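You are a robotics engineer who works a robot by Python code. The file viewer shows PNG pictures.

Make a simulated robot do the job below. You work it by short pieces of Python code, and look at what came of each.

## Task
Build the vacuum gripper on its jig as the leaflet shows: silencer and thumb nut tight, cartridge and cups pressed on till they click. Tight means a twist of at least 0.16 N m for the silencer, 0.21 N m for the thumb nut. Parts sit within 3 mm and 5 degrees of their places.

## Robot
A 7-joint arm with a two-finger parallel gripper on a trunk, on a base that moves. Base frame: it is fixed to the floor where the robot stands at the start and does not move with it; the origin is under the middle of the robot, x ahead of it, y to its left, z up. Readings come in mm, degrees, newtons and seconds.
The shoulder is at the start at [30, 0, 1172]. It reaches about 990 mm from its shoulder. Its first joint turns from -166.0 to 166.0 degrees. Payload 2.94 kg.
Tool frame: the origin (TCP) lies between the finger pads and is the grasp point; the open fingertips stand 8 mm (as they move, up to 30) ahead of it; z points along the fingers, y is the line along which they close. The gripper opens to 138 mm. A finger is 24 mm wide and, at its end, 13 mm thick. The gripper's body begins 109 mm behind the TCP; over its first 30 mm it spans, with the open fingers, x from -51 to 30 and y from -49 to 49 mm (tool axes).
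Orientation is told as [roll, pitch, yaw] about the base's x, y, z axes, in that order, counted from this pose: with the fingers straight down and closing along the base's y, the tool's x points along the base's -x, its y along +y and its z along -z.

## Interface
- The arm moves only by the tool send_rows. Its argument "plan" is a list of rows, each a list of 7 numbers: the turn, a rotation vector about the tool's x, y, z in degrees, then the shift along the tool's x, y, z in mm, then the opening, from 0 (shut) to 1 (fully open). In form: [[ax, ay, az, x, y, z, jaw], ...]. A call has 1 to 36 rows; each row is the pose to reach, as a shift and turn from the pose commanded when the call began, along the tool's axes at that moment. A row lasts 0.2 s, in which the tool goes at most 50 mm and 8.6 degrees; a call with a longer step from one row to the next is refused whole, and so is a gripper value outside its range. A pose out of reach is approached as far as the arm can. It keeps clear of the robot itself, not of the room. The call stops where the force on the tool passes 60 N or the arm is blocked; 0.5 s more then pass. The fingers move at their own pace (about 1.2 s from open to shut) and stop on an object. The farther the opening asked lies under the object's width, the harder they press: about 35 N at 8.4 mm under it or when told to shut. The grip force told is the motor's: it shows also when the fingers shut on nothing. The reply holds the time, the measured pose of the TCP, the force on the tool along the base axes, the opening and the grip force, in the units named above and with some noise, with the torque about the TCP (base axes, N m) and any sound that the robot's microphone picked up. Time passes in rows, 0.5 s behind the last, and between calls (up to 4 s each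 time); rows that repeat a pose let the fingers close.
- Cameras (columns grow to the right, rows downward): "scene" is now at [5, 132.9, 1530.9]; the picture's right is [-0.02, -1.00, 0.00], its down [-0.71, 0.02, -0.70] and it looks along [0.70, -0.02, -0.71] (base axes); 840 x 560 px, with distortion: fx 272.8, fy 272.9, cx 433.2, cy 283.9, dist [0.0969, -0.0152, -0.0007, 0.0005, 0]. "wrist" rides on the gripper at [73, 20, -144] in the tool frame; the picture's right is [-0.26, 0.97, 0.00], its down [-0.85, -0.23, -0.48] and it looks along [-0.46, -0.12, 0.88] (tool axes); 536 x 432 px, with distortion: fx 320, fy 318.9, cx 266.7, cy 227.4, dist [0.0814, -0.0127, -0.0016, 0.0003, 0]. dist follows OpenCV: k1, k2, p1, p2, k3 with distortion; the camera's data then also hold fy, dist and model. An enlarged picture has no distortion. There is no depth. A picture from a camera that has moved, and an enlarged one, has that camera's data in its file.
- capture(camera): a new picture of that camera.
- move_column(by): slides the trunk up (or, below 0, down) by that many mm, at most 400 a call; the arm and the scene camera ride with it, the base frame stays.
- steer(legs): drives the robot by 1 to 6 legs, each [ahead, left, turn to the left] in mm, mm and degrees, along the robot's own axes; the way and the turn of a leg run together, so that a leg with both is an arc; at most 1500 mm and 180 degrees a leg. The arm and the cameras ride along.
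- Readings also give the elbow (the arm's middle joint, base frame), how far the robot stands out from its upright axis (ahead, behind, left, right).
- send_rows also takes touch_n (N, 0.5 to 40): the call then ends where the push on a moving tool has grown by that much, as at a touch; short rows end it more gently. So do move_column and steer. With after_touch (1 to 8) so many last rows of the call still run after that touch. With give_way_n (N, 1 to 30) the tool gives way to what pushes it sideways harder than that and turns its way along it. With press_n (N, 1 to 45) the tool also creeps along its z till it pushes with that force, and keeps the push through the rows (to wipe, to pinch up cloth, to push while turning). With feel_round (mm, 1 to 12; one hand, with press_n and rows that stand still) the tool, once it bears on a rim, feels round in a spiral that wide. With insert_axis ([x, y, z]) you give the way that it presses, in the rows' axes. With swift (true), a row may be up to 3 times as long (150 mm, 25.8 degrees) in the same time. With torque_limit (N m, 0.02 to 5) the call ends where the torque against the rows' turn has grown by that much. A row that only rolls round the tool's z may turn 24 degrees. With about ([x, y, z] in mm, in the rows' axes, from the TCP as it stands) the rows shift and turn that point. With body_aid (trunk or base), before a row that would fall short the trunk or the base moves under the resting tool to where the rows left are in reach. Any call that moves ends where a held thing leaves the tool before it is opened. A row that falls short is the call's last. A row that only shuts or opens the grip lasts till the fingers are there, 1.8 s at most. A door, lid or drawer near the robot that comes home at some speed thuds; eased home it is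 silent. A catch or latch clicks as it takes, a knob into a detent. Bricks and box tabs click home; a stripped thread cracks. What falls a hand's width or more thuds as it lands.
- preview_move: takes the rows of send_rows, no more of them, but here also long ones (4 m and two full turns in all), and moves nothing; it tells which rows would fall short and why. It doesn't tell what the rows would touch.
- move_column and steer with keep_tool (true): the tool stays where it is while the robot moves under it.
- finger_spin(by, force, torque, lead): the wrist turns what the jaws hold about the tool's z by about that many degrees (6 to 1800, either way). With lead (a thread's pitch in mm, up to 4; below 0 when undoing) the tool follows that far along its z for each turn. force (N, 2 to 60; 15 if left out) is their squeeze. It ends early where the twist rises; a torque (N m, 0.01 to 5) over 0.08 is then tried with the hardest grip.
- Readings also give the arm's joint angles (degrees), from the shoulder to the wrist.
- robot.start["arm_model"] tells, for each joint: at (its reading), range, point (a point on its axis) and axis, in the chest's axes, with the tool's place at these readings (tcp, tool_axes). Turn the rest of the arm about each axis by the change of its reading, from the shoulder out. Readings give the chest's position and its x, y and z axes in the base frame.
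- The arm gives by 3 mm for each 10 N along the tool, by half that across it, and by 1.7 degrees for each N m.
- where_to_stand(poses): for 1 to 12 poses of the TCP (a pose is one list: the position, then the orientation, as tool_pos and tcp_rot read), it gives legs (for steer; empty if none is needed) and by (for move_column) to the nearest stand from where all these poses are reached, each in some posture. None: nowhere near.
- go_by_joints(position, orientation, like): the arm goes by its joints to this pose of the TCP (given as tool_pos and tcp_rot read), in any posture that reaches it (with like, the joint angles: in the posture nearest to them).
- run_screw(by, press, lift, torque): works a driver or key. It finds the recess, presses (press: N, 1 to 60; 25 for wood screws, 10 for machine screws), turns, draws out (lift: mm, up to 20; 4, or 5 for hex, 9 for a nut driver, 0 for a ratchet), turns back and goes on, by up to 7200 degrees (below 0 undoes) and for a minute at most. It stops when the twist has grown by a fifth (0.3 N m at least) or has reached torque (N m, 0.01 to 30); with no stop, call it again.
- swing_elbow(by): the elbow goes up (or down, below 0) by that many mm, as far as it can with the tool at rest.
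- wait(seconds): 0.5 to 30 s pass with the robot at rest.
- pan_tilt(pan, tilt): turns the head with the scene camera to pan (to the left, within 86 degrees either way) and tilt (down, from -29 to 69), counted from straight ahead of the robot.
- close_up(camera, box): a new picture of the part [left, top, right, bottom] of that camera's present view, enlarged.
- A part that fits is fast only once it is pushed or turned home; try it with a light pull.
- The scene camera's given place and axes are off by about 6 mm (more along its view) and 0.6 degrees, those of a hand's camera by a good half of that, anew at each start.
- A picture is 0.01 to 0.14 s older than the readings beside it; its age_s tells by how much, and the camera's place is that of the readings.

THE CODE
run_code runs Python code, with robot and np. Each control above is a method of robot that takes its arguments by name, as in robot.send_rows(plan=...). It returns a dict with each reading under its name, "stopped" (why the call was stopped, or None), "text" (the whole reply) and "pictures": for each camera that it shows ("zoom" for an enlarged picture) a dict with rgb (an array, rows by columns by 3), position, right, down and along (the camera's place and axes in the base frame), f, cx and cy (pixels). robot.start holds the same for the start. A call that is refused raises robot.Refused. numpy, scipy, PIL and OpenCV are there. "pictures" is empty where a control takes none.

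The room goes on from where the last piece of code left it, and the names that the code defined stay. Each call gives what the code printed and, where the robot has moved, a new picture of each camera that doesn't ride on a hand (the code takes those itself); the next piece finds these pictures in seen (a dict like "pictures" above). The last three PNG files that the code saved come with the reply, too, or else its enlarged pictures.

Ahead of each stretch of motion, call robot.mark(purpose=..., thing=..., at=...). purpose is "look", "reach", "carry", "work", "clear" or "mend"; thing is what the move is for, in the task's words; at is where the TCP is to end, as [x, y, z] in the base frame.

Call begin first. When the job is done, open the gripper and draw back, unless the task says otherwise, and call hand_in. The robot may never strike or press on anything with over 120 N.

Request:
begin()

```text
The code runs in /workdir/runs/start0.
clock: 0.0
tool_pos: [232.7, -253.8, 1126.8]
tcp_rot: [0.0, 0.0, 0.0]
force: [0.8, 0.1, 0.1]
ft_torque: [0.01, 0.01, 0.01]
finger_gap: 137.7
grasp_force: 0.1
joint angles: [11.4, -7.1, -37.1, 123.5, -4.8, 62.3, -46.1]
elbow: [9.7, -16.2, 1533.1]
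trunk travel left (down, up): [-392.0, 62.0]
robot x, y, heading: [1.3, -0.2, 0.1]
stands out: [284.0, 283.0, 283.0, 346.0]
chest position: [0.2, -0.3, 1170.7]
chest axes: [[1.0, 0.0, 0.0], [0.0, 1.0, 0.0], [0.0, 0.0, 1.0]]
head pan, tilt: [-1.4, 45.4]
at 0 s; pictures: scene
```

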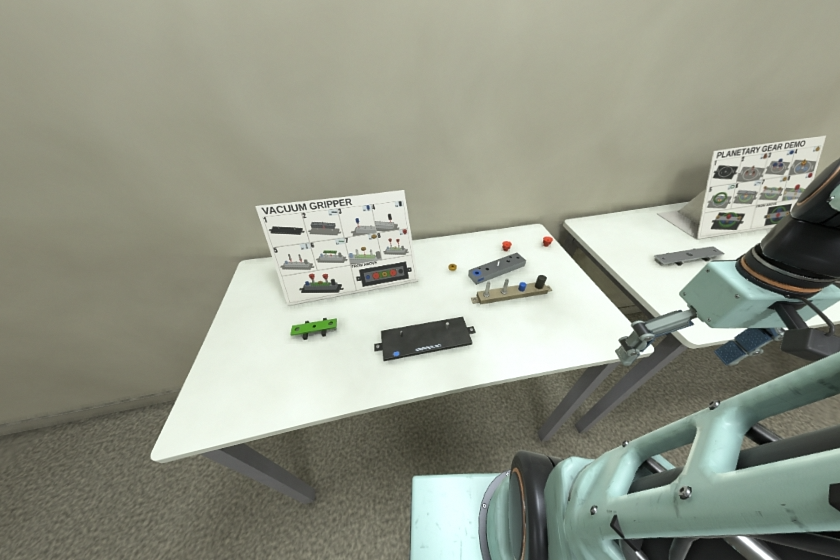

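```python
from PIL import Image
import json
print({k:v for k,v in robot.start.items() if k not in('pictures','text')})
def save(p,name):
    Image.fromarray(p['rgb']).save(name)
r=robot.close_up(camera='scene',box=[250,180,430,310]); z=r['pictures']['zoom']; print(z['rgb'].shape, {k:v for k,v in z.items() if k!='rgb'}); save(z,'a.png')
r=robot.close_up(camera='scene',box=[430,220,570,320]); save(r['pictures']['zoom'],'b.png')
r=robot.close_up(camera='scene',box=[280,290,490,380]); save(r['pictures']['zoom'],'c.png')
```

```text
{'stopped': None, 'clock': 0.0, 'tool_pos': [232.7, -253.8, 1126.8], 'tcp_rot': [0.0, 0.0, 0.0], 'force': [0.8, 0.1, 0.1], 'ft_torque': [0.01, 0.01, 0.01], 'finger_gap': 137.7, 'grasp_force': 0.1, 'joint angles': [11.4, -7.1, -37.1, 123.5, -4.8, 62.3, -46.1], 'elbow': [9.7, -16.2, 1533.1], 'trunk travel left (down, up)': [-392.0, 62.0], 'robot x, y, heading': [1.3, -0.2, 0.1], 'stands out': [284.0, 283.0, 283.0, 346.0], 'chest position': [0.2, -0.3, 1170.7], 'chest axes': [[1.0, 0.0, 0.0], [0.0, 1.0, 0.0], [0.0, 0.0, 1.0]], 'head pan, tilt': [-1.4, 45.4], 'arm_model': {'at': [11.41, -7.1, -37.14, 123.5, -4.84, 62.26, -46.08], 'range': [[-164.0, 164.0], [-84.0, 118.0], [-147.0, 147.0], [2.0, 147.0], [-164.0, 164.0], [-115.0, 115.0], [-172.0, 172.0]], 'point': [[30.0, 0.0, -140.0], [30.0, 0.0, 0.0], [16.9, 2.6, 107.2], [8.8, -16.8, 360.6], [86.5, -101.6, 338.6], [232.6, -253.3, 227.8], [232.6, -253.3, 157.8]], 'axis': [[0.0, 0.0, -1.0], [0.1977, 0.9803, 0.0], [-0.1212, 0.0244, 0.9923], [0.745, 0.6629, 0.0746], [0.6139, -0.6375, -0.4656], [0.7203, 0.6937, 0.0], [0.0, 0.0, -1.0]], 'slides': [False, False, False, False, False, False, False], 'tcp': [232.6, -253.3, -44.2], 'tool_axes': [[-1.0, 0.0, 0.0], [0.0, 1.0, 0.0], [0.0, 0.0, -1.0]]}}
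(564, 840, 3) {'position': array([   5. ,  132.9, 1530.9]), 'right': array([-0.0245, -0.9997,  0.    ]), 'down': array([-0.7116,  0.0175, -0.7024]), 'along': array([ 0.7022, -0.0172, -0.7118]), 'f': 1197.8, 'cx': 814.5, 'cy': 449.7, 'age_s': 0.044}
at 0 s; pictures: a.png, b.png, c.png
```

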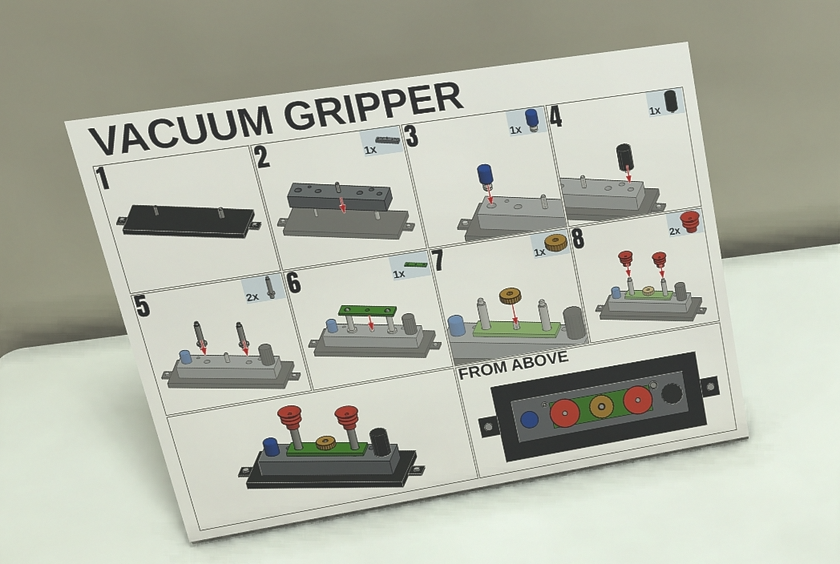

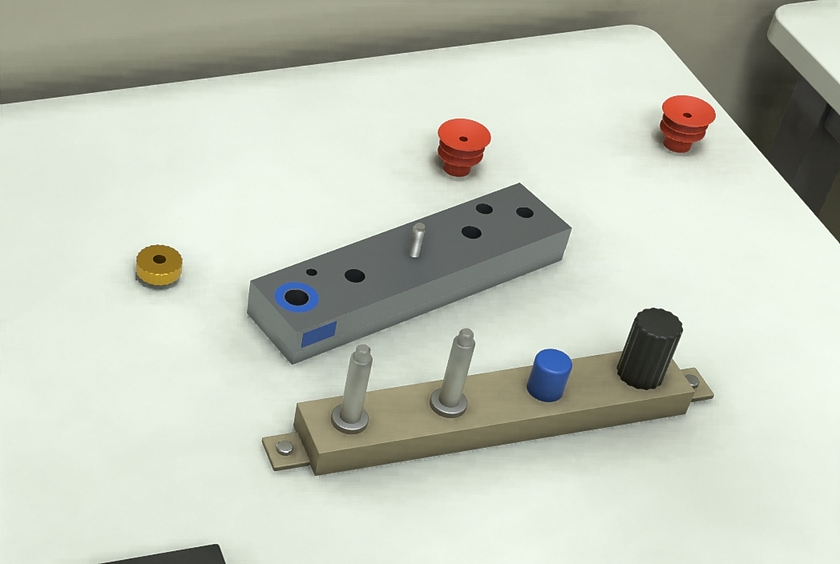

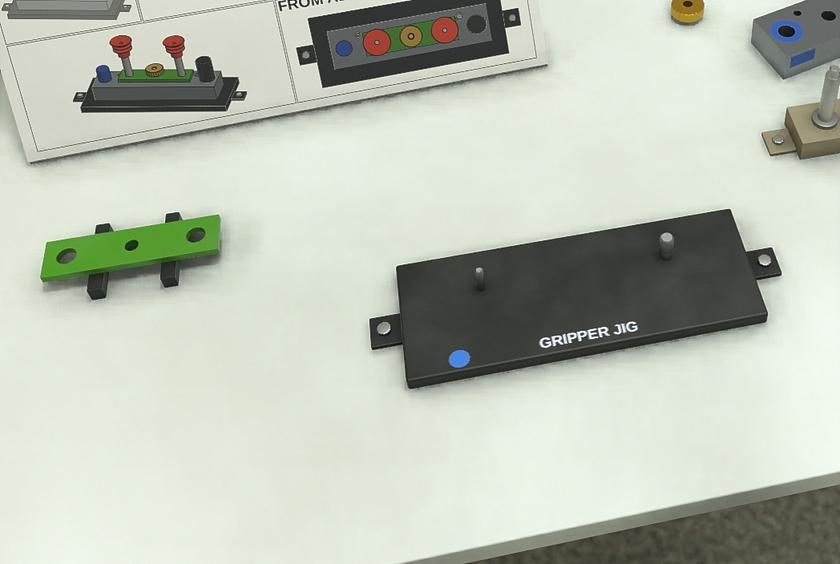

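```python
for n,b in zip('abc',[[262,200,342,256],[335,195,415,250],[270,240,350,300]]):
    r=robot.close_up(camera='scene',box=b); save(r['pictures']['zoom'],n+'.png')
print(r['text'])
```

```text
9.51 times; it has an f, cx and cy of its own
at 0 s; pictures: a.png, b.png, c.png
```

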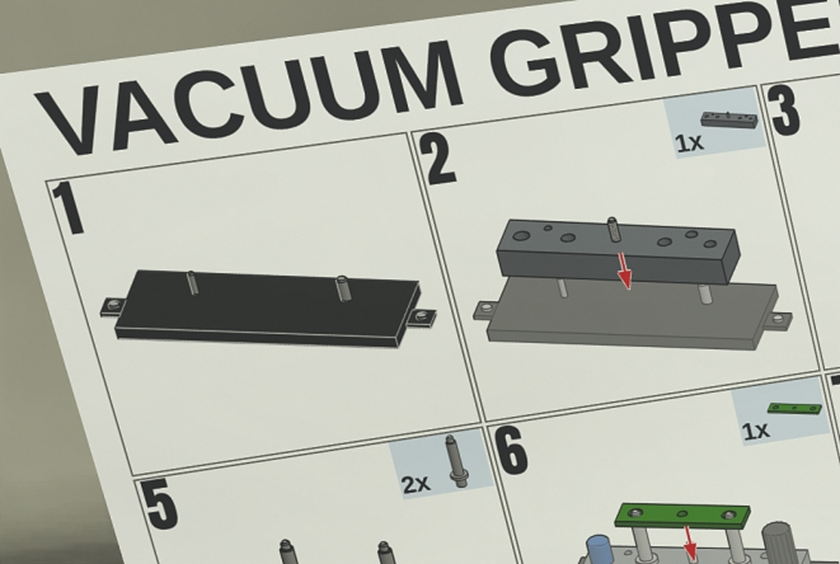

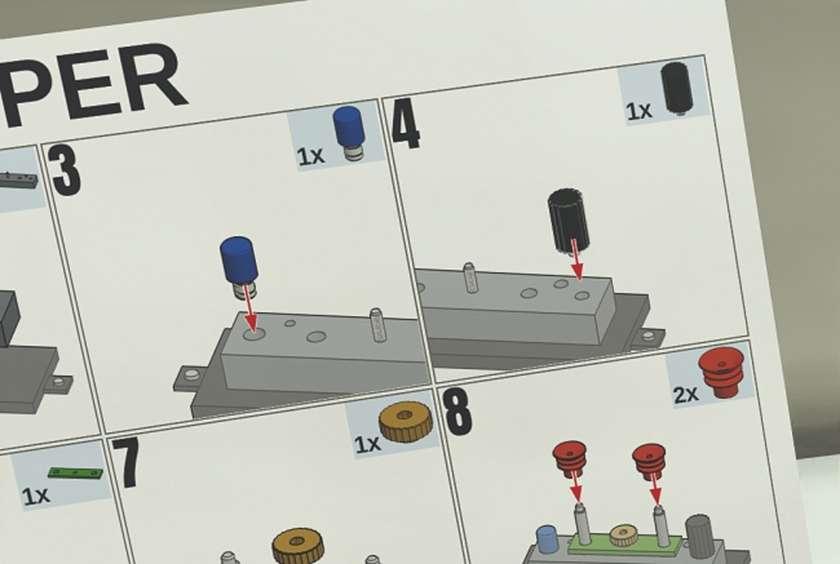

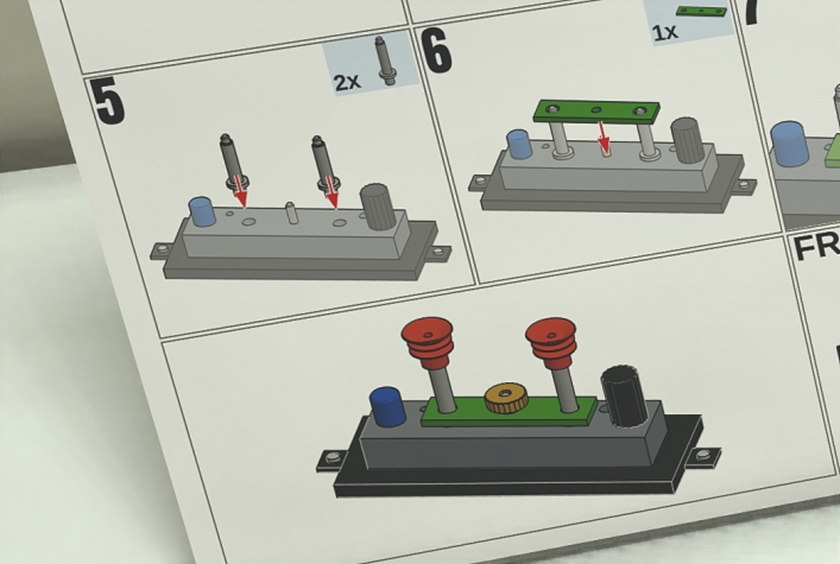

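```python
r=robot.close_up(camera='scene',box=[345,232,425,292]); save(r['pictures']['zoom'],'a.png')
r=robot.capture(camera='wrist'); w=r['pictures']['wrist']; save(w,'b.png'); print({k:v for k,v in w.items() if k!='rgb'})
r=robot.capture(camera='scene'); s=r['pictures']['scene'];  print({k:v for k,v in s.items() if k!='rgb'})
```

```text
{'position': array([ 161.1, -234.1, 1271.9]), 'right': array([2.607e-01, 9.655e-01, 3.000e-04]), 'down': array([ 0.849 , -0.2295,  0.476 ]), 'along': array([ 0.4595, -0.1239, -0.8795]), 'f': 320.0, 'cx': 266.7, 'cy': 227.4, 'fy': 318.9, 'dist': array([ 0.0814, -0.0127, -0.0016,  0.0003,  0.    ]), 'model': 'radial', 'age_s': 0.037}
{'position': array([   5. ,  132.9, 1530.9]), 'right': array([-0.0245, -0.9997,  0.    ]), 'down': array([-0.7116,  0.0175, -0.7024]), 'along': array([ 0.7022, -0.0172, -0.7118]), 'f': 272.8, 'cx': 433.2, 'cy': 283.9, 'fy': 272.9, 'dist': array([ 0.0969, -0.0152, -0.0007,  0.0005,  0.    ]), 'model': 'radial', 'age_s': 0.044}
at 0 s; pictures: a.png, b.png
```

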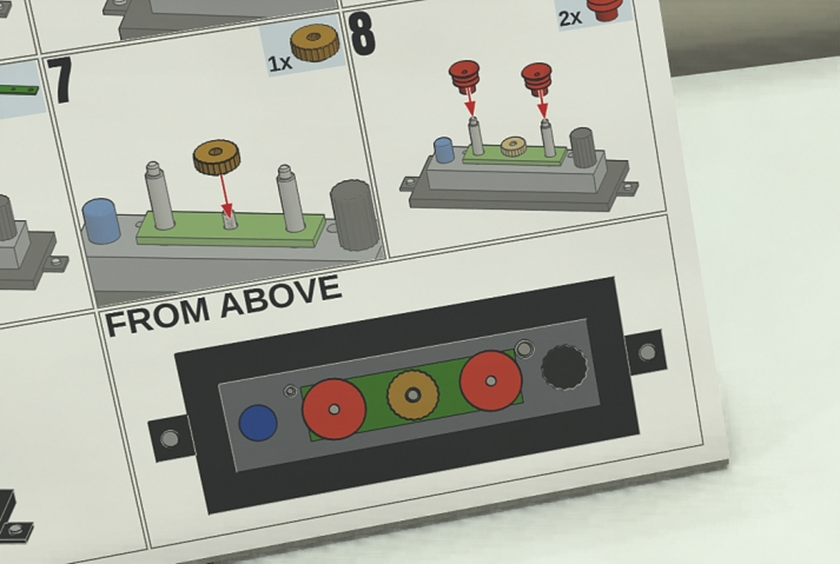

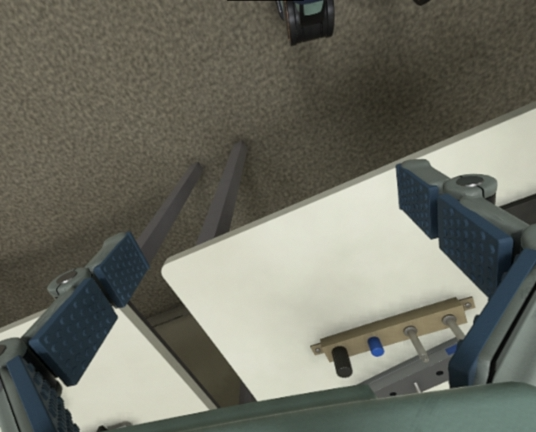

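```python
import cv2
from scipy.spatial.transform import Rotation as Rot
P={}
def zoom(cam,box,key,name=None):
    r=robot.close_up(camera=cam,box=box); p=r['pictures']['zoom']; p['tool_pos']=r.get('tool_pos'); p['tcp_rot']=r.get('tcp_rot'); P[key]=p
    save(p,name or key+'.png'); return p
def cap(cam,key):
    r=robot.capture(camera=cam); p=r['pictures'][cam]; p['tool_pos']=r.get('tool_pos'); p['tcp_rot']=r.get('tcp_rot'); P[key]=p; save(p,key+'.png'); return p
def ray(p,u,v):
    if 'dist' in p:
        K=np.array([[p['f'],0,p['cx']],[0,p.get('fy',p['f']),p['cy']],[0,0,1]])
        x,y=cv2.undistortPoints(np.array([[[u,v]]],float),K,np.array(p['dist'],float)).ravel()
    else:
        x,y=(u-p['cx'])/p['f'],(v-p['cy'])/p['f']
    d=np.array(p['right'])*x+np.array(p['down'])*y+np.array(p['along'])
    return np.array(p['position'],float),d/np.linalg.norm(d)
def onz(p,u,v,z):
    o,d=ray(p,u,v); return o+d*(z-o[2])/d[2]
def tri(obs):
    A=np.zeros((3,3));b=np.zeros(3);R=[]
    for p,u,v in obs:
        o,d=ray(p,u,v); M=np.eye(3)-np.outer(d,d); A+=M;b+=M@o;R.append((M,o))
    X=np.linalg.solve(A,b); return X,[round(float(np.linalg.norm(M@(X-o))),2) for M,o in R]
def proj(p,X):
    q=np.array(X,float)-p['position']; x,y=q@p['right']/(q@p['along']),q@p['down']/(q@p['along'])
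    if 'dist' in p:
        k1,k2,p1,p2,k3=p['dist']; r2=x*x+y*y; f=1+k1*r2+k2*r2*r2
        x,y=x*f+2*p1*x*y+p2*(r2+2*x*x), y*f+p1*(r2+2*y*y)+2*p2*x*y
    return np.array([p['cx']+p['f']*x,p['cy']+p.get('fy',p['f'])*y])
np.set_printoptions(precision=2,suppress=True)
p=zoom('wrist',[300,280,490,410],'w0'); print(p['rgb'].shape,p['f'],p['tool_pos'])
p=zoom('scene',[462,246,562,312],'s_rack')
p=zoom('scene',[368,305,482,370],'s_jig')
```

```text
(434, 536, 3) 937.3 None
at 0 s; pictures: w0.png, s_rack.png, s_jig.png
```

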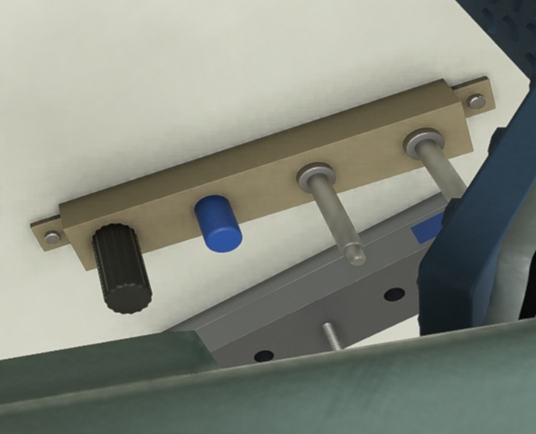

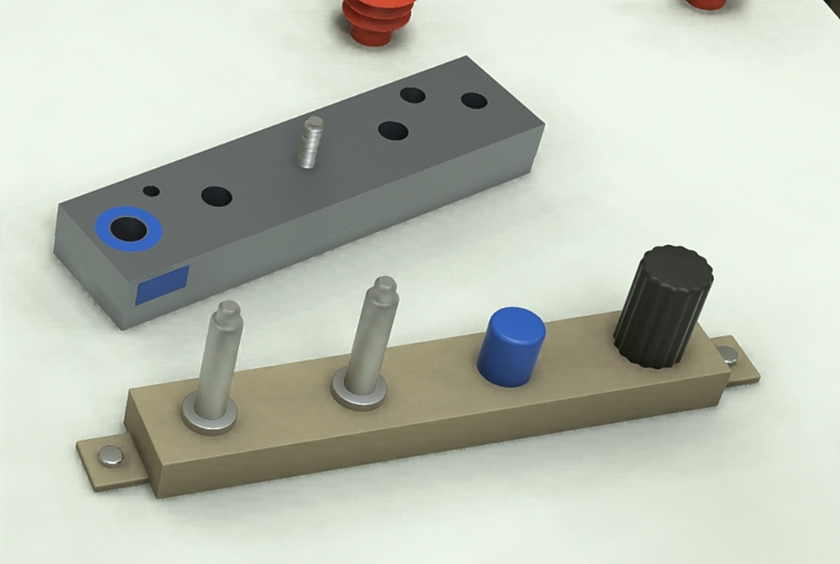

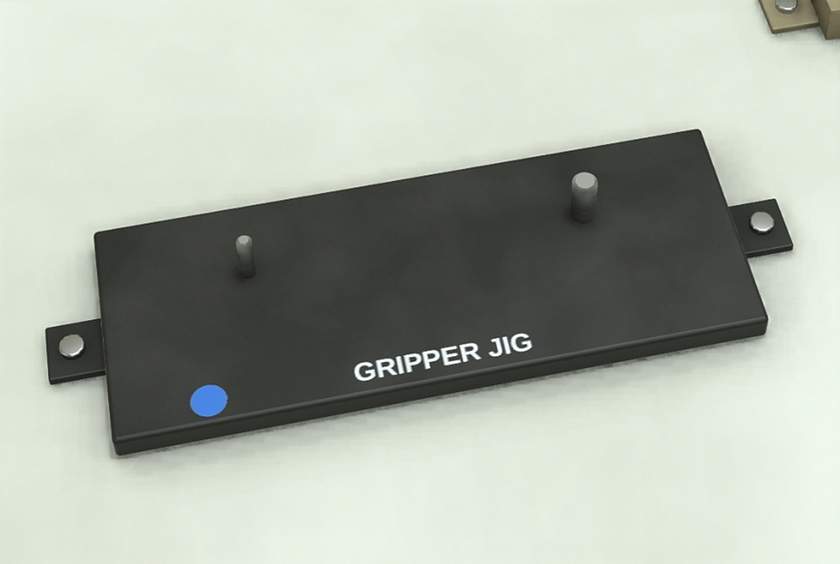

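```python
w=P['w0'];s=P['s_rack']
pairs={'screwL':((477,101),(110,455)),'screwR':((52,238),(728,354)),'stem2top':((357,259),(386,283)),'cart':((223,238),(517,324)),'sil':((128,298),(677,268)),'rackcornerNL':((458,98),(163,464)),'rackcornerNR':((63,229),(730,372)),'rackFL':((473,151),(129,389)),'bodyhole1':((394,294),(216,196)),'bodyhole2':((264,356),(393,130)),'rackbotNL':((443,79),(158,498))}
for k,(a,b) in pairs.items():
    print(k,*tri([(w,*a),(s,*b)]))
```

```text
screwL [591.81 -16.47 865.39] [2.52, 2.52]
screwR [ 639.02 -268.25  864.94] [2.43, 2.43]
stem2top [ 610.42 -112.41  936.48] [2.8, 2.8]
cart [ 622.96 -171.85  900.18] [2.18, 2.18]
sil [ 633.55 -231.31  918.81] [2.77, 2.77]
rackcornerNL [575.58 -32.66 877.06] [1.7, 1.7]
rackcornerNR [ 619.08 -259.35  876.37] [2.79, 2.79]
rackFL [613.79 -25.35 879.16] [3.14, 3.14]
bodyhole1 [713.03 -74.13 887.72] [3.47, 3.47]
bodyhole2 [ 751.77 -155.5   888.16] [3.44, 3.44]
rackbotNL [574.49 -32.8  860.74] [2.9, 2.9]
at 0 s; pictures: none, as the robot has not moved
```

```python
s=P['s_rack']
for k,(u,v,z) in {'b_FL':(59,204,887),'b_FR':(466,55,887),'b_NR':(545,124,887),'b_NL':(130,282,887),'b_NLbot':(124,330,861),'cart':(128,229,887),'smallpin':(151,191,887),'st1':(216,196,887),'st2':(393,130,887),'bigpin':(412,95,887),'sil':(474,100,887),'studbase':(306,163,887)}.items(): print(k,onz(s,u,v,z))
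s=P['s_jig']
for k,(u,v,z) in {'FL':(95,233,872),'FR':(699,128,872),'NR':(768,315,872),'NL':(113,438,872),'NLbot':(117,456,861),'p1':(247,272,872),'p2':(582,214,872),'scL':(71,345,865),'scR':(762,221,865)}.items(): print(k,onz(s,u,v,z))
p=zoom('scene',[280,305,350,350],'s_plate')
p=zoom('scene',[490,228,560,260],'s_cups')
p=zoom('scene',[430,245,500,290],'s_nut')
```

```text
b_FL [705.67  -7.86 887.  ]
b_FR [ 797.16 -196.28  887.  ]
b_NR [ 750.46 -218.64  887.  ]
b_NL [659.7  -30.53 887.  ]
b_NLbot [658.75 -30.96 861.  ]
cart [690.13 -33.9  887.  ]
smallpin [712.6  -46.42 887.  ]
st1 [708.92 -72.52 887.  ]
st2 [ 748.18 -153.69  887.  ]
bigpin [ 770.77 -166.75  887.  ]
sil [ 766.82 -192.46  887.  ]
studbase [ 728.24 -113.12  887.  ]
FL [468.95 272.67 872.  ]
FR [514.84  30.57 872.  ]
NR [425.18  13.38 872.  ]
NL [379.44 256.43 872.  ]
NLbot [378.36 256.28 861.  ]
p1 [449.35 212.03 872.  ]
p2 [473.29  81.13 872.  ]
scL [422.93 277.66 865.  ]
scR [473.13   9.08 865.  ]
at 0 s; pictures: s_plate.png, s_cups.png, s_nut.png
```

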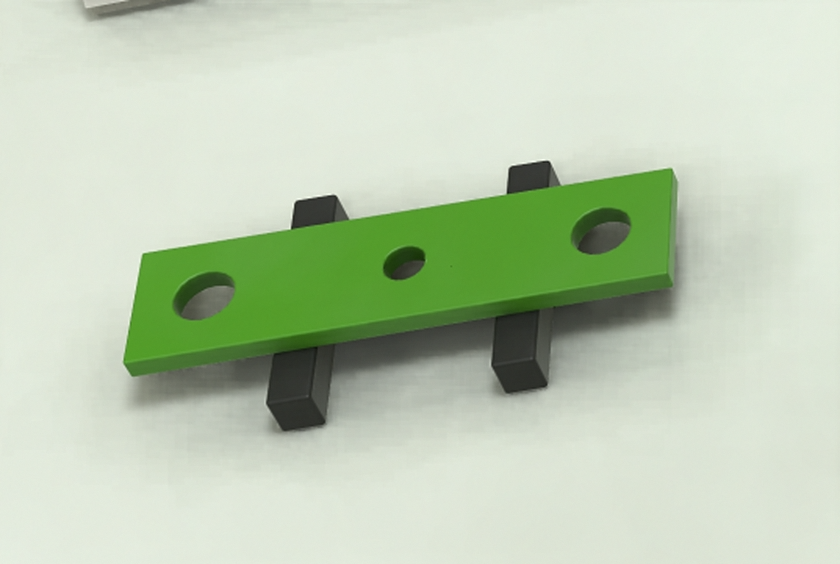

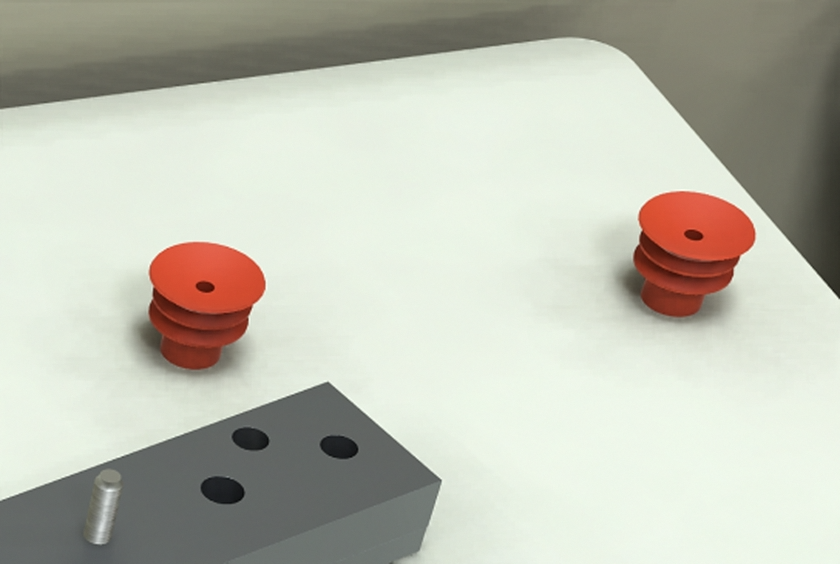

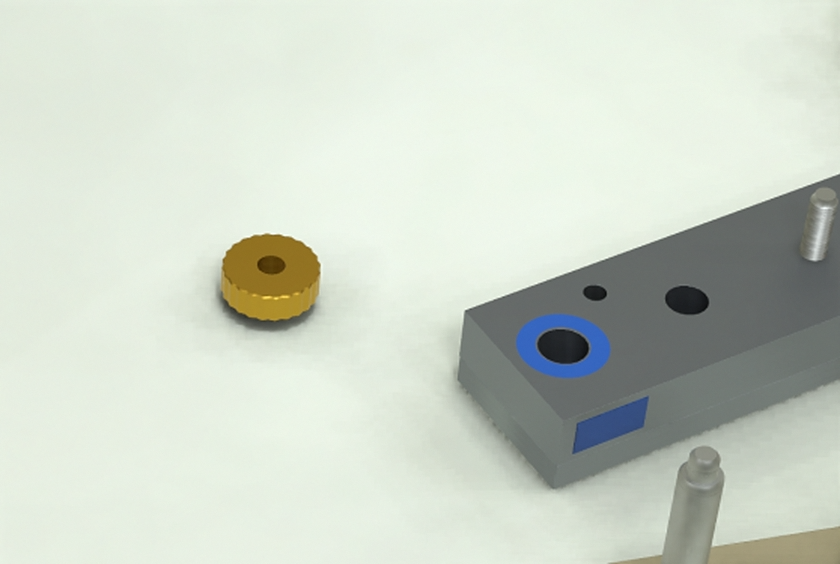

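```python
s=P['s_plate']
for k,(u,v,z) in {'hL':(204,296,878),'hC':(404,263,878),'hR':(601,231,878),'FL':(143,253,878),'FR':(672,168,878),'NR':(668,274,878),'NL':(123,362,878)}.items(): print(k,onz(s,u,v,z))
s=P['s_cups']
for k,(u,v,z) in {'c1top':(207,277,890),'c1bot':(190,350,860),'c2top':(697,226,890),'c2bot':(672,298,860)}.items(): print(k,onz(s,u,v,z))
s=P['s_nut']
for k,(u,v,z) in {'n':(271,265,873),'l':(221,268,873),'r':(321,268,873)}.items(): print(k,onz(s,u,v,z))
s=cap('scene','s0')
for k,(u,v,z) in {'tNL':(152,460,860),'tN':(420,398,860),'tNR':(652,350,860),'tFR':(545,223,860),'tFL':(240,261,860),'leafL':(288,305,860),'leafR':(419,282,860),'legL':(310,503,0),'legR':(543,440,0)}.items(): print(k,onz(s,u,v,z))
poses=[[728,-113,895,0,0,-64],[447,143,905,0,0,-79],[447,143,1020,0,0,-79],[860,-160,900,0,0,-60],[885,-310,900,0,0,-60],[885,-310,1000,0,0,-60],[500,440,895,0,0,-79],[430,230,920,0,0,-79],[463,57,920,0,0,-79]]
print(robot.where_to_stand(poses=poses))
p=zoom('scene',[600,240,840,400],'s_grip')
p=zoom('scene',[380,330,720,560],'s_base')
```

```text
hL [479.17 506.87 878.  ]
hC [487.44 463.17 878.  ]
hR [495.56 419.39 878.  ]
FL [491.81 525.   878.  ]
FR [513.81 406.8  878.  ]
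NR [482.78 400.89 878.  ]
NL [461.26 519.52 878.  ]
c1top [ 845.9 -169.5  890. ]
c1bot [ 847.43 -170.13  860.  ]
c2top [ 868.52 -330.58  890.  ]
c2bot [ 870.45 -331.92  860.  ]
n [742.73  45.09 873.  ]
l [741.75  60.18 873.  ]
r [741.01  30.2  873.  ]
tNL [186.84 689.79 860.  ]
tN [280.   158.18 860.  ]
tNR [ 404.48 -460.63  860.  ]
tFR [1023.96 -374.8   860.  ]
tFL [799.28 809.89 860.  ]
leafL [584.85 574.44 860.  ]
leafR [677.34 165.84 860.  ]
legL [220.23 651.74   0.  ]
legR [ 424.94 -416.51    0.  ]
{'stopped': None, 'text': 'legs: [[375.0, -75.0, 0.0], [0.0, 0.0, 30.0]]\nby: -300.0', 'legs': [[375.0, -75.0, 0.0], [0.0, 0.0, 30.0]], 'by': -300.0, 'pictures': {}}
at 0 s; pictures: scene, s0.png, s_grip.png, s_base.png
```

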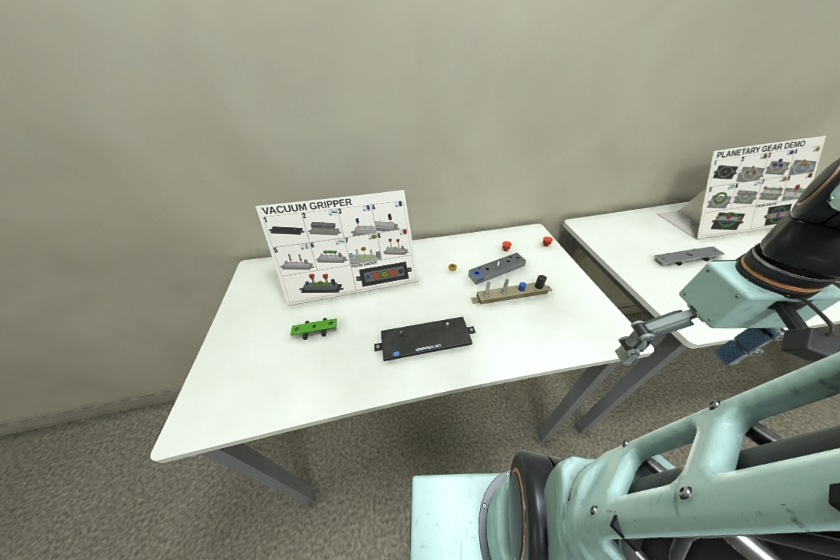

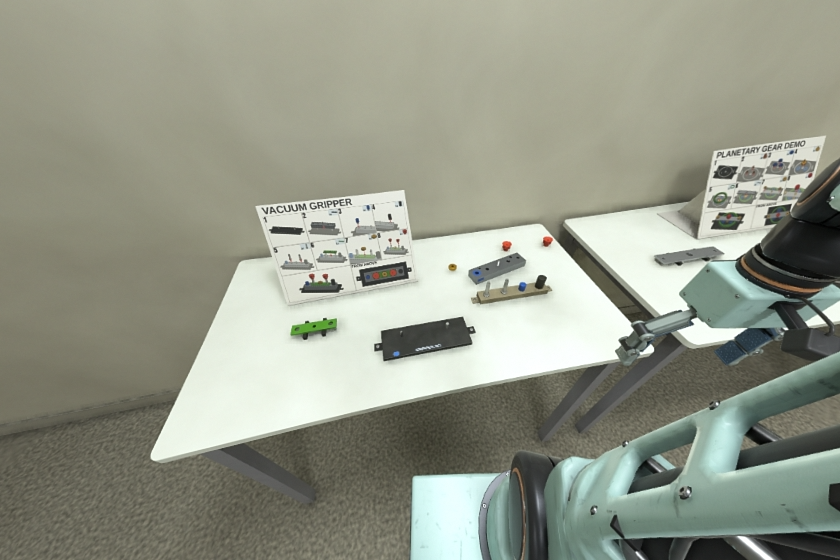

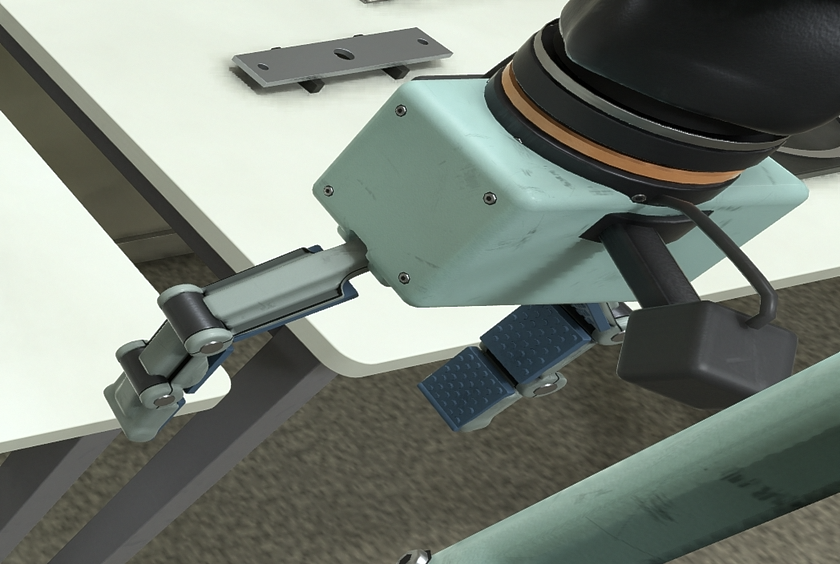

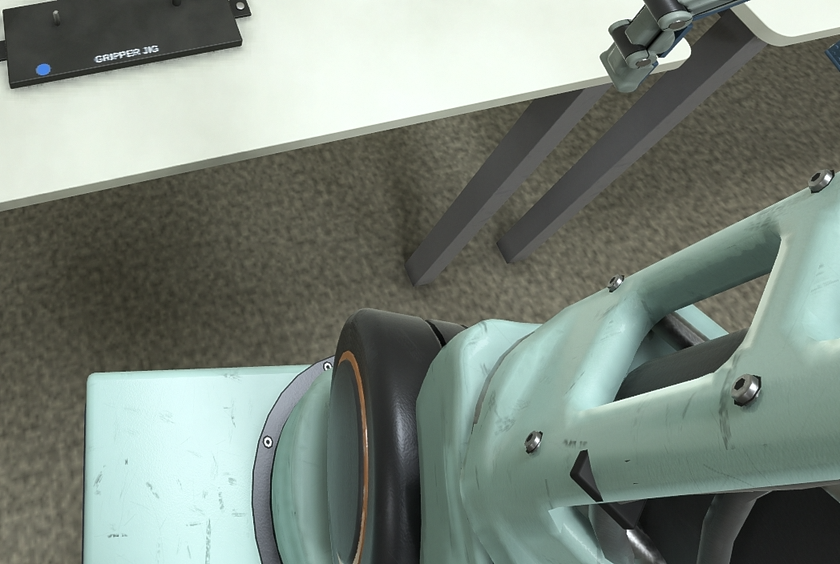

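```python
w=cap('wrist','w00')
for z in (0,50,100): print(onz(w,310,40,z), onz(w,420,3,z))
print('legs',onz(w,240,142,0),onz(w,198,165,0))
s=P['s_base']
print('leg scene',onz(s,420,280,0),onz(s,505,258,0))
for z in (1030,1000,900,300): print(z,onz(s,88,373,z),onz(s,700,305,z))
p=zoom('wrist',[200,0,460,120],'w_base')
AM=robot.start['arm_model']
def fk(q):
    Rm=np.eye(3);t=np.zeros(3);pts=[]
    for i in range(7):
        a=np.array(AM['axis'][i]);pt=np.array(AM['point'][i])
        pts.append(Rm@pt+t)
        Ri=Rot.from_rotvec(a/np.linalg.norm(a)*np.radians(q[i]-AM['at'][i])).as_matrix()
        t=t+Rm@(pt-Ri@pt);Rm=Rm@Ri
    return Rm@np.array(AM['tcp'])+t,Rm@np.array(AM['tool_axes']).T,pts
for e in (2,10,20,30,40):
    _,_,pts=fk([0,0,0,e,0,0,0]); print(e,np.linalg.norm(pts[5]-pts[1]))
```

```text
[171.12 -85.97   0.  ] [172.15 264.8    0.  ]
[170.73 -91.8   50.  ] [171.72 245.18  50.  ]
[170.34 -97.62 100.  ] [171.28 225.57 100.  ]
legs [ 429.41 -414.78    0.  ] [ 473.97 -607.27    0.  ]
leg scene [ 429.32 -421.89    0.  ] [ 464.71 -602.18    0.  ]
1030 [  99.12  161.09 1030.  ] [ 125.48 -218.48 1030.  ]
1000 [ 104.76  162.78 1000.  ] [ 132.69 -239.53 1000.  ]
900 [123.55 168.41 900.  ] [ 156.74 -309.68  900.  ]
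300 [236.3  202.19 300.  ] [ 301.05 -730.58  300.  ]
2 711.0592194641645
10 713.2295352560766
20 711.0573449411597
30 703.474650508496
40 690.5391960537322
at 0 s; pictures: w00.png, w_base.png
```

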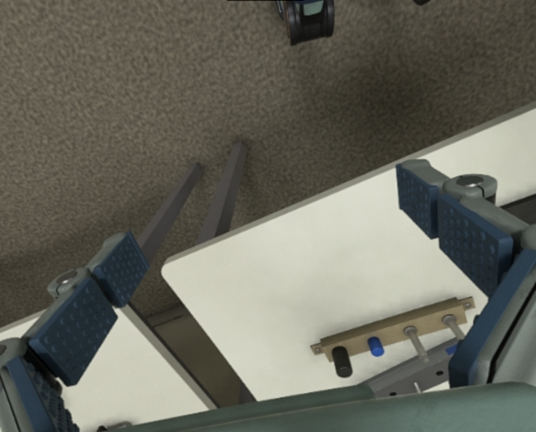

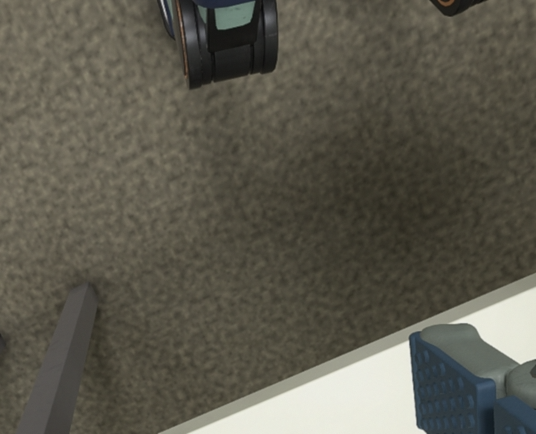

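```python
for i in range(4):
    r=robot.capture(camera='wrist'); w=r['pictures']['wrist']; print(w['position'],np.round(w['along']*1000,1),[k for k in r.keys()])
print(r['text'])
R0=np.diag([-1.,1,-1])
def Rof(rpy): return Rot.from_euler('xyz',rpy,degrees=True).as_matrix()@R0
S=dict(robot.start)
LOG=[]
def upd(r,quiet=False):
    for k,v in r.items():
        if k!='pictures': S[k]=v
    LOG.append({k:v for k,v in r.items() if k!='pictures'})
    if not quiet:
        skip=('elbow','trunk travel','stands out','chest axes','head pan','robot x','chest position')
        print(' | '.join(l for l in r['text'].split('\n') if not l.startswith(skip)))
    return r
JAW=[1.0]
def plan_path(wps,v=38,w=7.5,rad=40,start=None,minrows=3):
    # wps: list of (pos, rpy or yaw, gap_mm or None)
    p0=np.array(S['tool_pos'] if start is None else start[0],float);e0=np.array(S['tcp_rot'] if start is None else start[1],float)
    pts=[np.r_[p0,e0,JAW[0]]]
    for pos,e,g in wps:
        e=np.array([0,0,e],float) if np.isscalar(e) else np.array(e,float)
        pts.append(np.r_[pos,e,pts[-1][6] if g is None else g/138.])
    pts=np.array(pts)
    dense=[pts[0]]
    for i in range(1,len(pts)-1):
        a,b,c=pts[i-1],pts[i],pts[i+1]
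        la,lc=np.linalg.norm((b-a)[:3]),np.linalg.norm((c-b)[:3])
        rr=rad[i-1] if hasattr(rad,'__len__') else rad
        A=b+(a-b)*min(0.5,rr/max(la,1e-6));C=b+(c-b)*min(0.5,rr/max(lc,1e-6))
        for t in np.linspace(0,1,15): dense.append((1-t)**2*A+2*t*(1-t)*b+t*t*C)
    dense.append(pts[-1]);dense=np.array(dense)
    d=np.diff(dense,axis=0)
    cost=np.maximum(np.maximum(np.linalg.norm(d[:,:3],axis=1)/v,np.linalg.norm(d[:,3:6],axis=1)/w),np.abs(d[:,6])*6)+1e-9
    cs=np.r_[0,np.cumsum(cost)];T=cs[-1]
    n=max(minrows,int(np.ceil(T+2)))
    k=np.arange(n);sp=np.minimum(1,np.minimum((k+1)/3,(n-k)/3));s=np.cumsum(sp)/sp.sum()*T
    Q=np.array([np.interp(s,cs,dense[:,j]) for j in range(7)]).T
    Rs=Rof(e0);rows=[]
    for q in Q:
        rv=Rot.from_matrix(Rs.T@Rof(q[3:6])).as_rotvec(degrees=True)
        rows.append([float(x) for x in np.r_[rv,Rs.T@(q[:3]-p0),np.clip(q[6],0,1)]])
    return rows
def go(wps,v=38,w=7.5,rad=40,start=None,minrows=3,**kw):
    rows=plan_path(wps,v,w,rad,start,minrows)
    r=robot.send_rows(plan=rows,**kw);JAW[0]=rows[-1][6]
    return upd(r)
rows=plan_path([([430,-160,1100],116,90)])
print(len(rows));print(robot.preview_move(plan=rows)['text'])
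```

```text
[ 161.1 -234.1 1271.9] [ 459.5 -123.9 -879.5] ['stopped', 'text', 'taken', 'pictures']
[ 161.1 -234.1 1271.9] [ 459.5 -123.9 -879.5] ['stopped', 'text', 'taken', 'pictures']
[ 161.1 -234.1 1271.9] [ 459.5 -123.9 -879.5] ['stopped', 'text', 'taken', 'pictures']
[ 161.1 -234.1 1271.9] [ 459.5 -123.9 -879.5] ['stopped', 'text', 'taken', 'pictures']
taken
18
every row is in reach
at 0 s; pictures: scene
```

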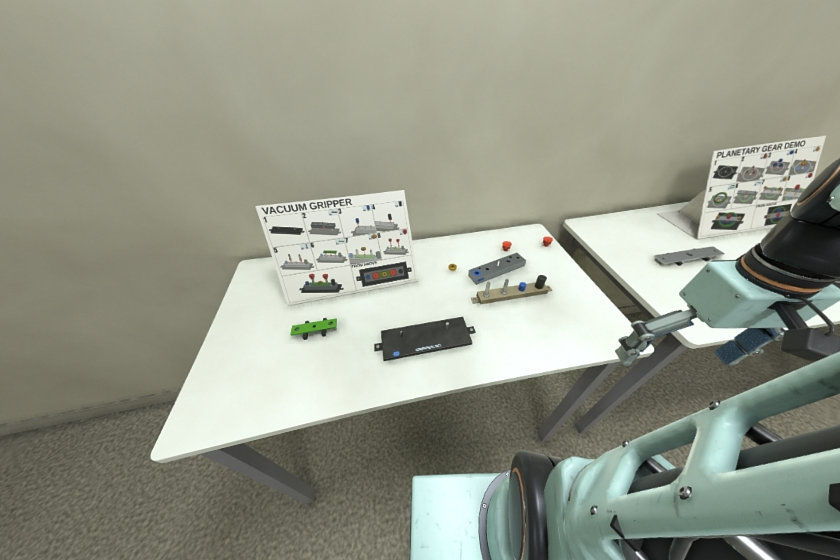

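```python
robot.mark(purpose='reach',thing='gripper body',at=[728,-113,897])
r=go([([360,-25,1110],105,85)])
w=cap('wrist','w1');print(w['position'])
```

```text
clock: 1.1 | tool_pos: [234.5, -248.0, 1126.9] | tcp_rot: [0.0, 0.0, 2.2] | force: [-0.7, -0.7, -0.5] | ft_torque: [-0.01, -0.02, 0.0] | finger_gap: 134.1 | grasp_force: 0.0 | joint angles: [15.8, -7.2, -32.1, 123.9, -4.3, 62.2, -48.0] | out of reach, approached as far as the arm can: row 2 (row 2: the arm would meet the robot's body; short by 12.0 mm and 5.0 degrees) | joints allow a turn about the tool's z of: [220.0, 0.0]
[ 162.9 -232.5 1272.2]
at 1 s; pictures: scene, w1.png
```

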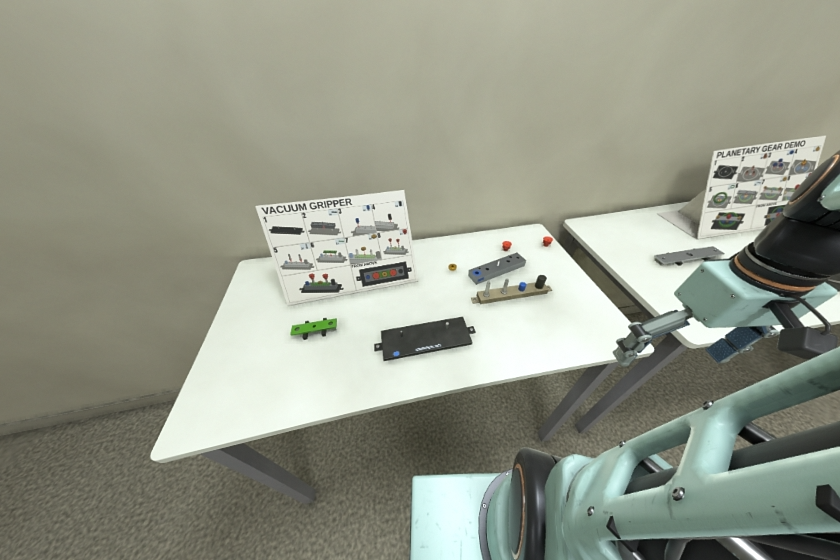

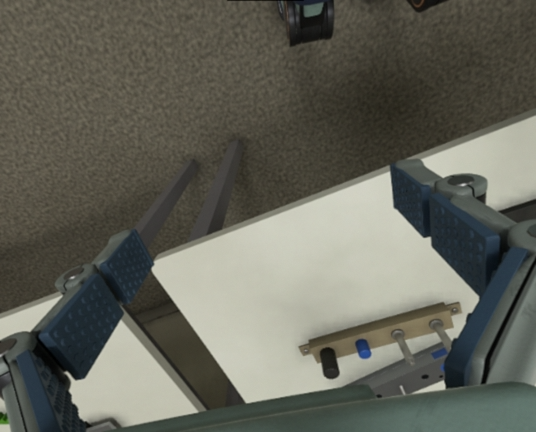

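```python
JAW[0]=134/138
for wps in ([([350,-215,1120],45,110),([360,-25,1110],105,85)],[([380,-190,1120],55,110),([385,-25,1120],105,85)]):
    rows=plan_path(wps,rad=80);print(len(rows),robot.preview_move(plan=rows)['text'])
def go(wps,v=38,w=7.5,rad=40,start=None,minrows=3,hold=0,**kw):
    rows=plan_path(wps,v,w,rad,start,minrows);rows+= [rows[-1]]*hold
    t=robot.preview_move(plan=rows)['text']
    if 'every row is in reach' not in t: raise Exception(t)
    r=robot.send_rows(plan=rows,**kw);JAW[0]=rows[-1][6]
    return upd(r)
```

```text
16 every row is in reach
16 every row is in reach
at 1 s; pictures: scene
```

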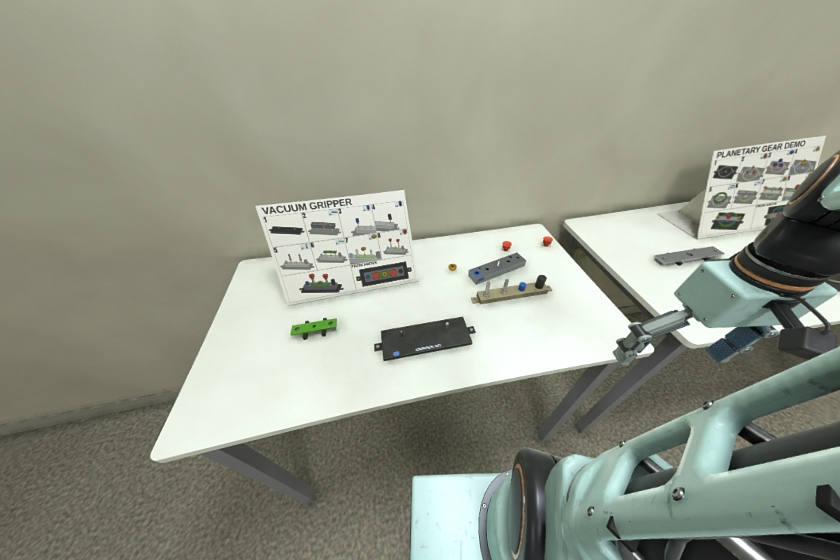

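```python
r=go([([350,-215,1120],45,110),([365,-25,1110],105,85)],rad=80)
w=cap('wrist','w1');print(w['position'],S['chest position'],S['robot x, y, heading'])
```

```text
clock: 4.8 | tool_pos: [365.8, -23.7, 1110.5] | tcp_rot: [0.2, 0.3, 105.3] | force: [-0.4, -0.2, 0.8] | ft_torque: [-0.01, -0.01, -0.01] | finger_gap: 85.0 | grasp_force: 0.0 | joint angles: [-6.8, -2.5, -10.5, 123.3, -0.8, 59.1, -108.5] | joints allow a turn about the tool's z of: [280.0, -60.0]
[ 368.5 -100.5 1255.3] [0.2, -0.3, 1170.4] [1.3, -0.2, 0.1]
at 5 s; pictures: scene, w1.png
```

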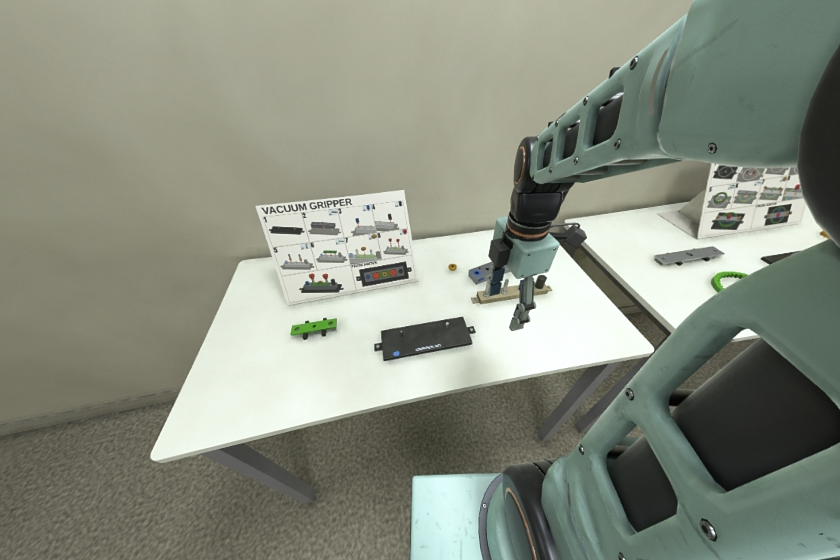

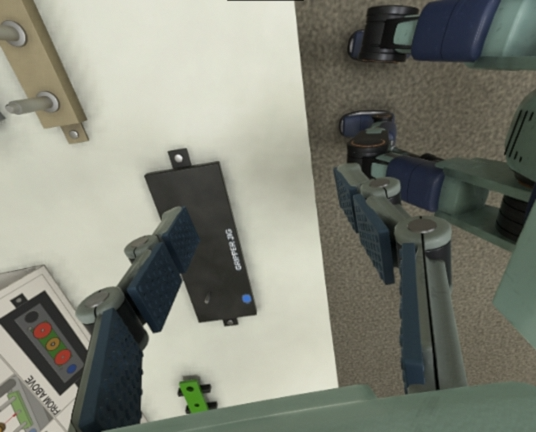

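```python
w=P['w1']
def ony(p,u,v,y):
    o,d=ray(p,u,v); return o+d*(y-o[1])/d[1]
for k,(u,v) in {'pelvis':(506,150),'pelvis2':(527,95),'shelfcorner':(495,305),'kneeL':(348,150),'thighL':(440,165)}.items():
    print(k,[onz(w,u,v,z).round() for z in (1030,950,860,750,600,400)])
print('kneeR',[onz(w,365,30,z).round() for z in (600,500,400,300)], tri([(w,365,32),(P['w00'],312,40)]))
print('footR',onz(w,348,45,30),'footL',onz(w,338,125,30))
print('edge',onz(w,298,30,860),onz(w,337,380,860))
zoom('wrist',[320,0,536,330],'w1_trunk');zoom('wrist',[130,140,290,335],'w1_jig');zoom('wrist',[0,0,160,160],'w1_rack');
```

```text
pelvis [array([ 206.,  -40., 1030.]), array([148., -19., 950.]), array([ 83.,   5., 860.]), array([  3.,  35., 750.]), array([-105.,   75.,  600.]), array([-250.,  129.,  400.])]
pelvis2 [array([ 206.,  -74., 1030.]), array([148., -65., 950.]), array([ 83., -55., 860.]), array([  4., -42., 750.]), array([-104.,  -24.,  600.]), array([-249.,   -1.,  400.])]
shelfcorner [array([ 168.,   97., 1030.]), array([ 96., 168., 950.]), array([ 16., 247., 860.]), array([-82., 343., 750.]), array([-215.,  475.,  600.]), array([-394.,  650.,  400.])]
kneeL [array([ 312.,  -42., 1030.]), array([291., -21., 950.]), array([269.,   2., 860.]), array([241.,  31., 750.]), array([203.,  70., 600.]), array([153., 122., 400.])]
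thighL [array([ 246.,  -30., 1030.]), array([203.,  -5., 950.]), array([154.,  23., 860.]), array([ 94.,  57., 750.]), array([ 12., 103., 600.]), array([-96., 166., 400.])]
kneeR [array([ 202., -132.,  600.]), array([ 177., -137.,  500.]), array([ 151., -141.,  400.]), array([ 126., -146.,  300.])] (array([ 168.14, -135.54,  466.97]), [0.86, 0.86])
footR [ 105.2  -119.97   30.  ] footL [107.51 127.2   30.  ]
edge [ 336.62 -120.2   860.  ] [238.63 429.35 860.  ]
at 5 s; pictures: w1_trunk.png, w1_jig.png, w1_rack.png
```

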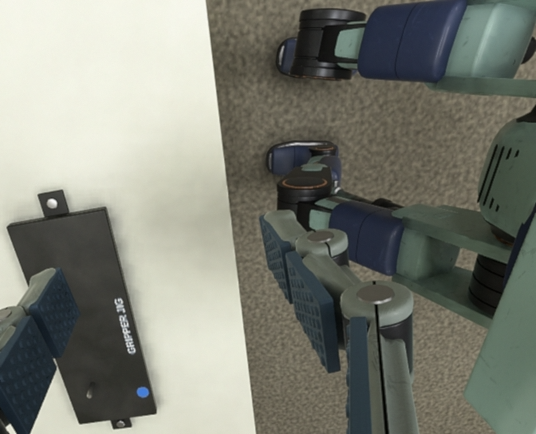

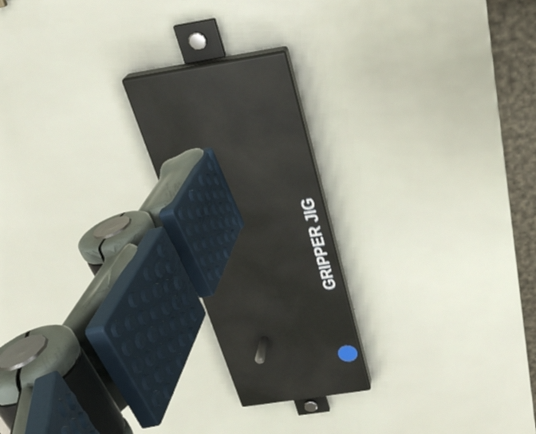

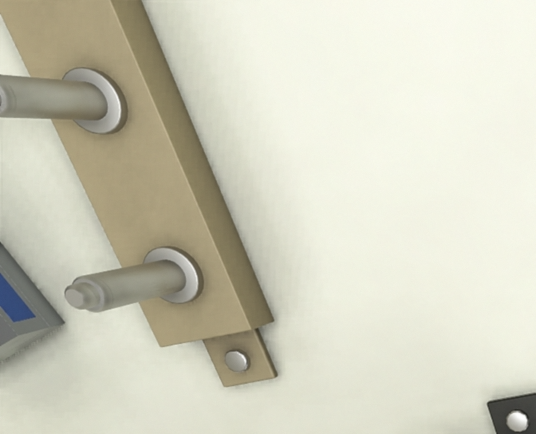

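```python
r=upd(robot.steer(legs=[[168,-145,10]]))
print(S['chest position'],S['robot x, y, heading'],S['chest axes'])
w=cap('wrist','w2');print(w['position'])
```

```text
clock: 6.8 | tool_pos: [543.7, -88.9, 1110.5] | tcp_rot: [0.1, 0.2, 115.3] | force: [0.5, -0.4, 0.6] | ft_torque: [-0.02, 0.01, 0.03] | finger_gap: 85.0 | grasp_force: 0.1 | joint angles: [-6.7, -2.5, -10.5, 123.3, -0.7, 59.1, -108.6]
[180.6, -129.2, 1171.1] [180.9, -131.4, 10.2] [[0.9845, 0.1756, 0.0003], [-0.1756, 0.9845, -0.0002], [-0.0004, 0.0002, 1.0]]
[ 558.4 -163.1 1255.3]
at 7 s; pictures: scene, w2.png
```

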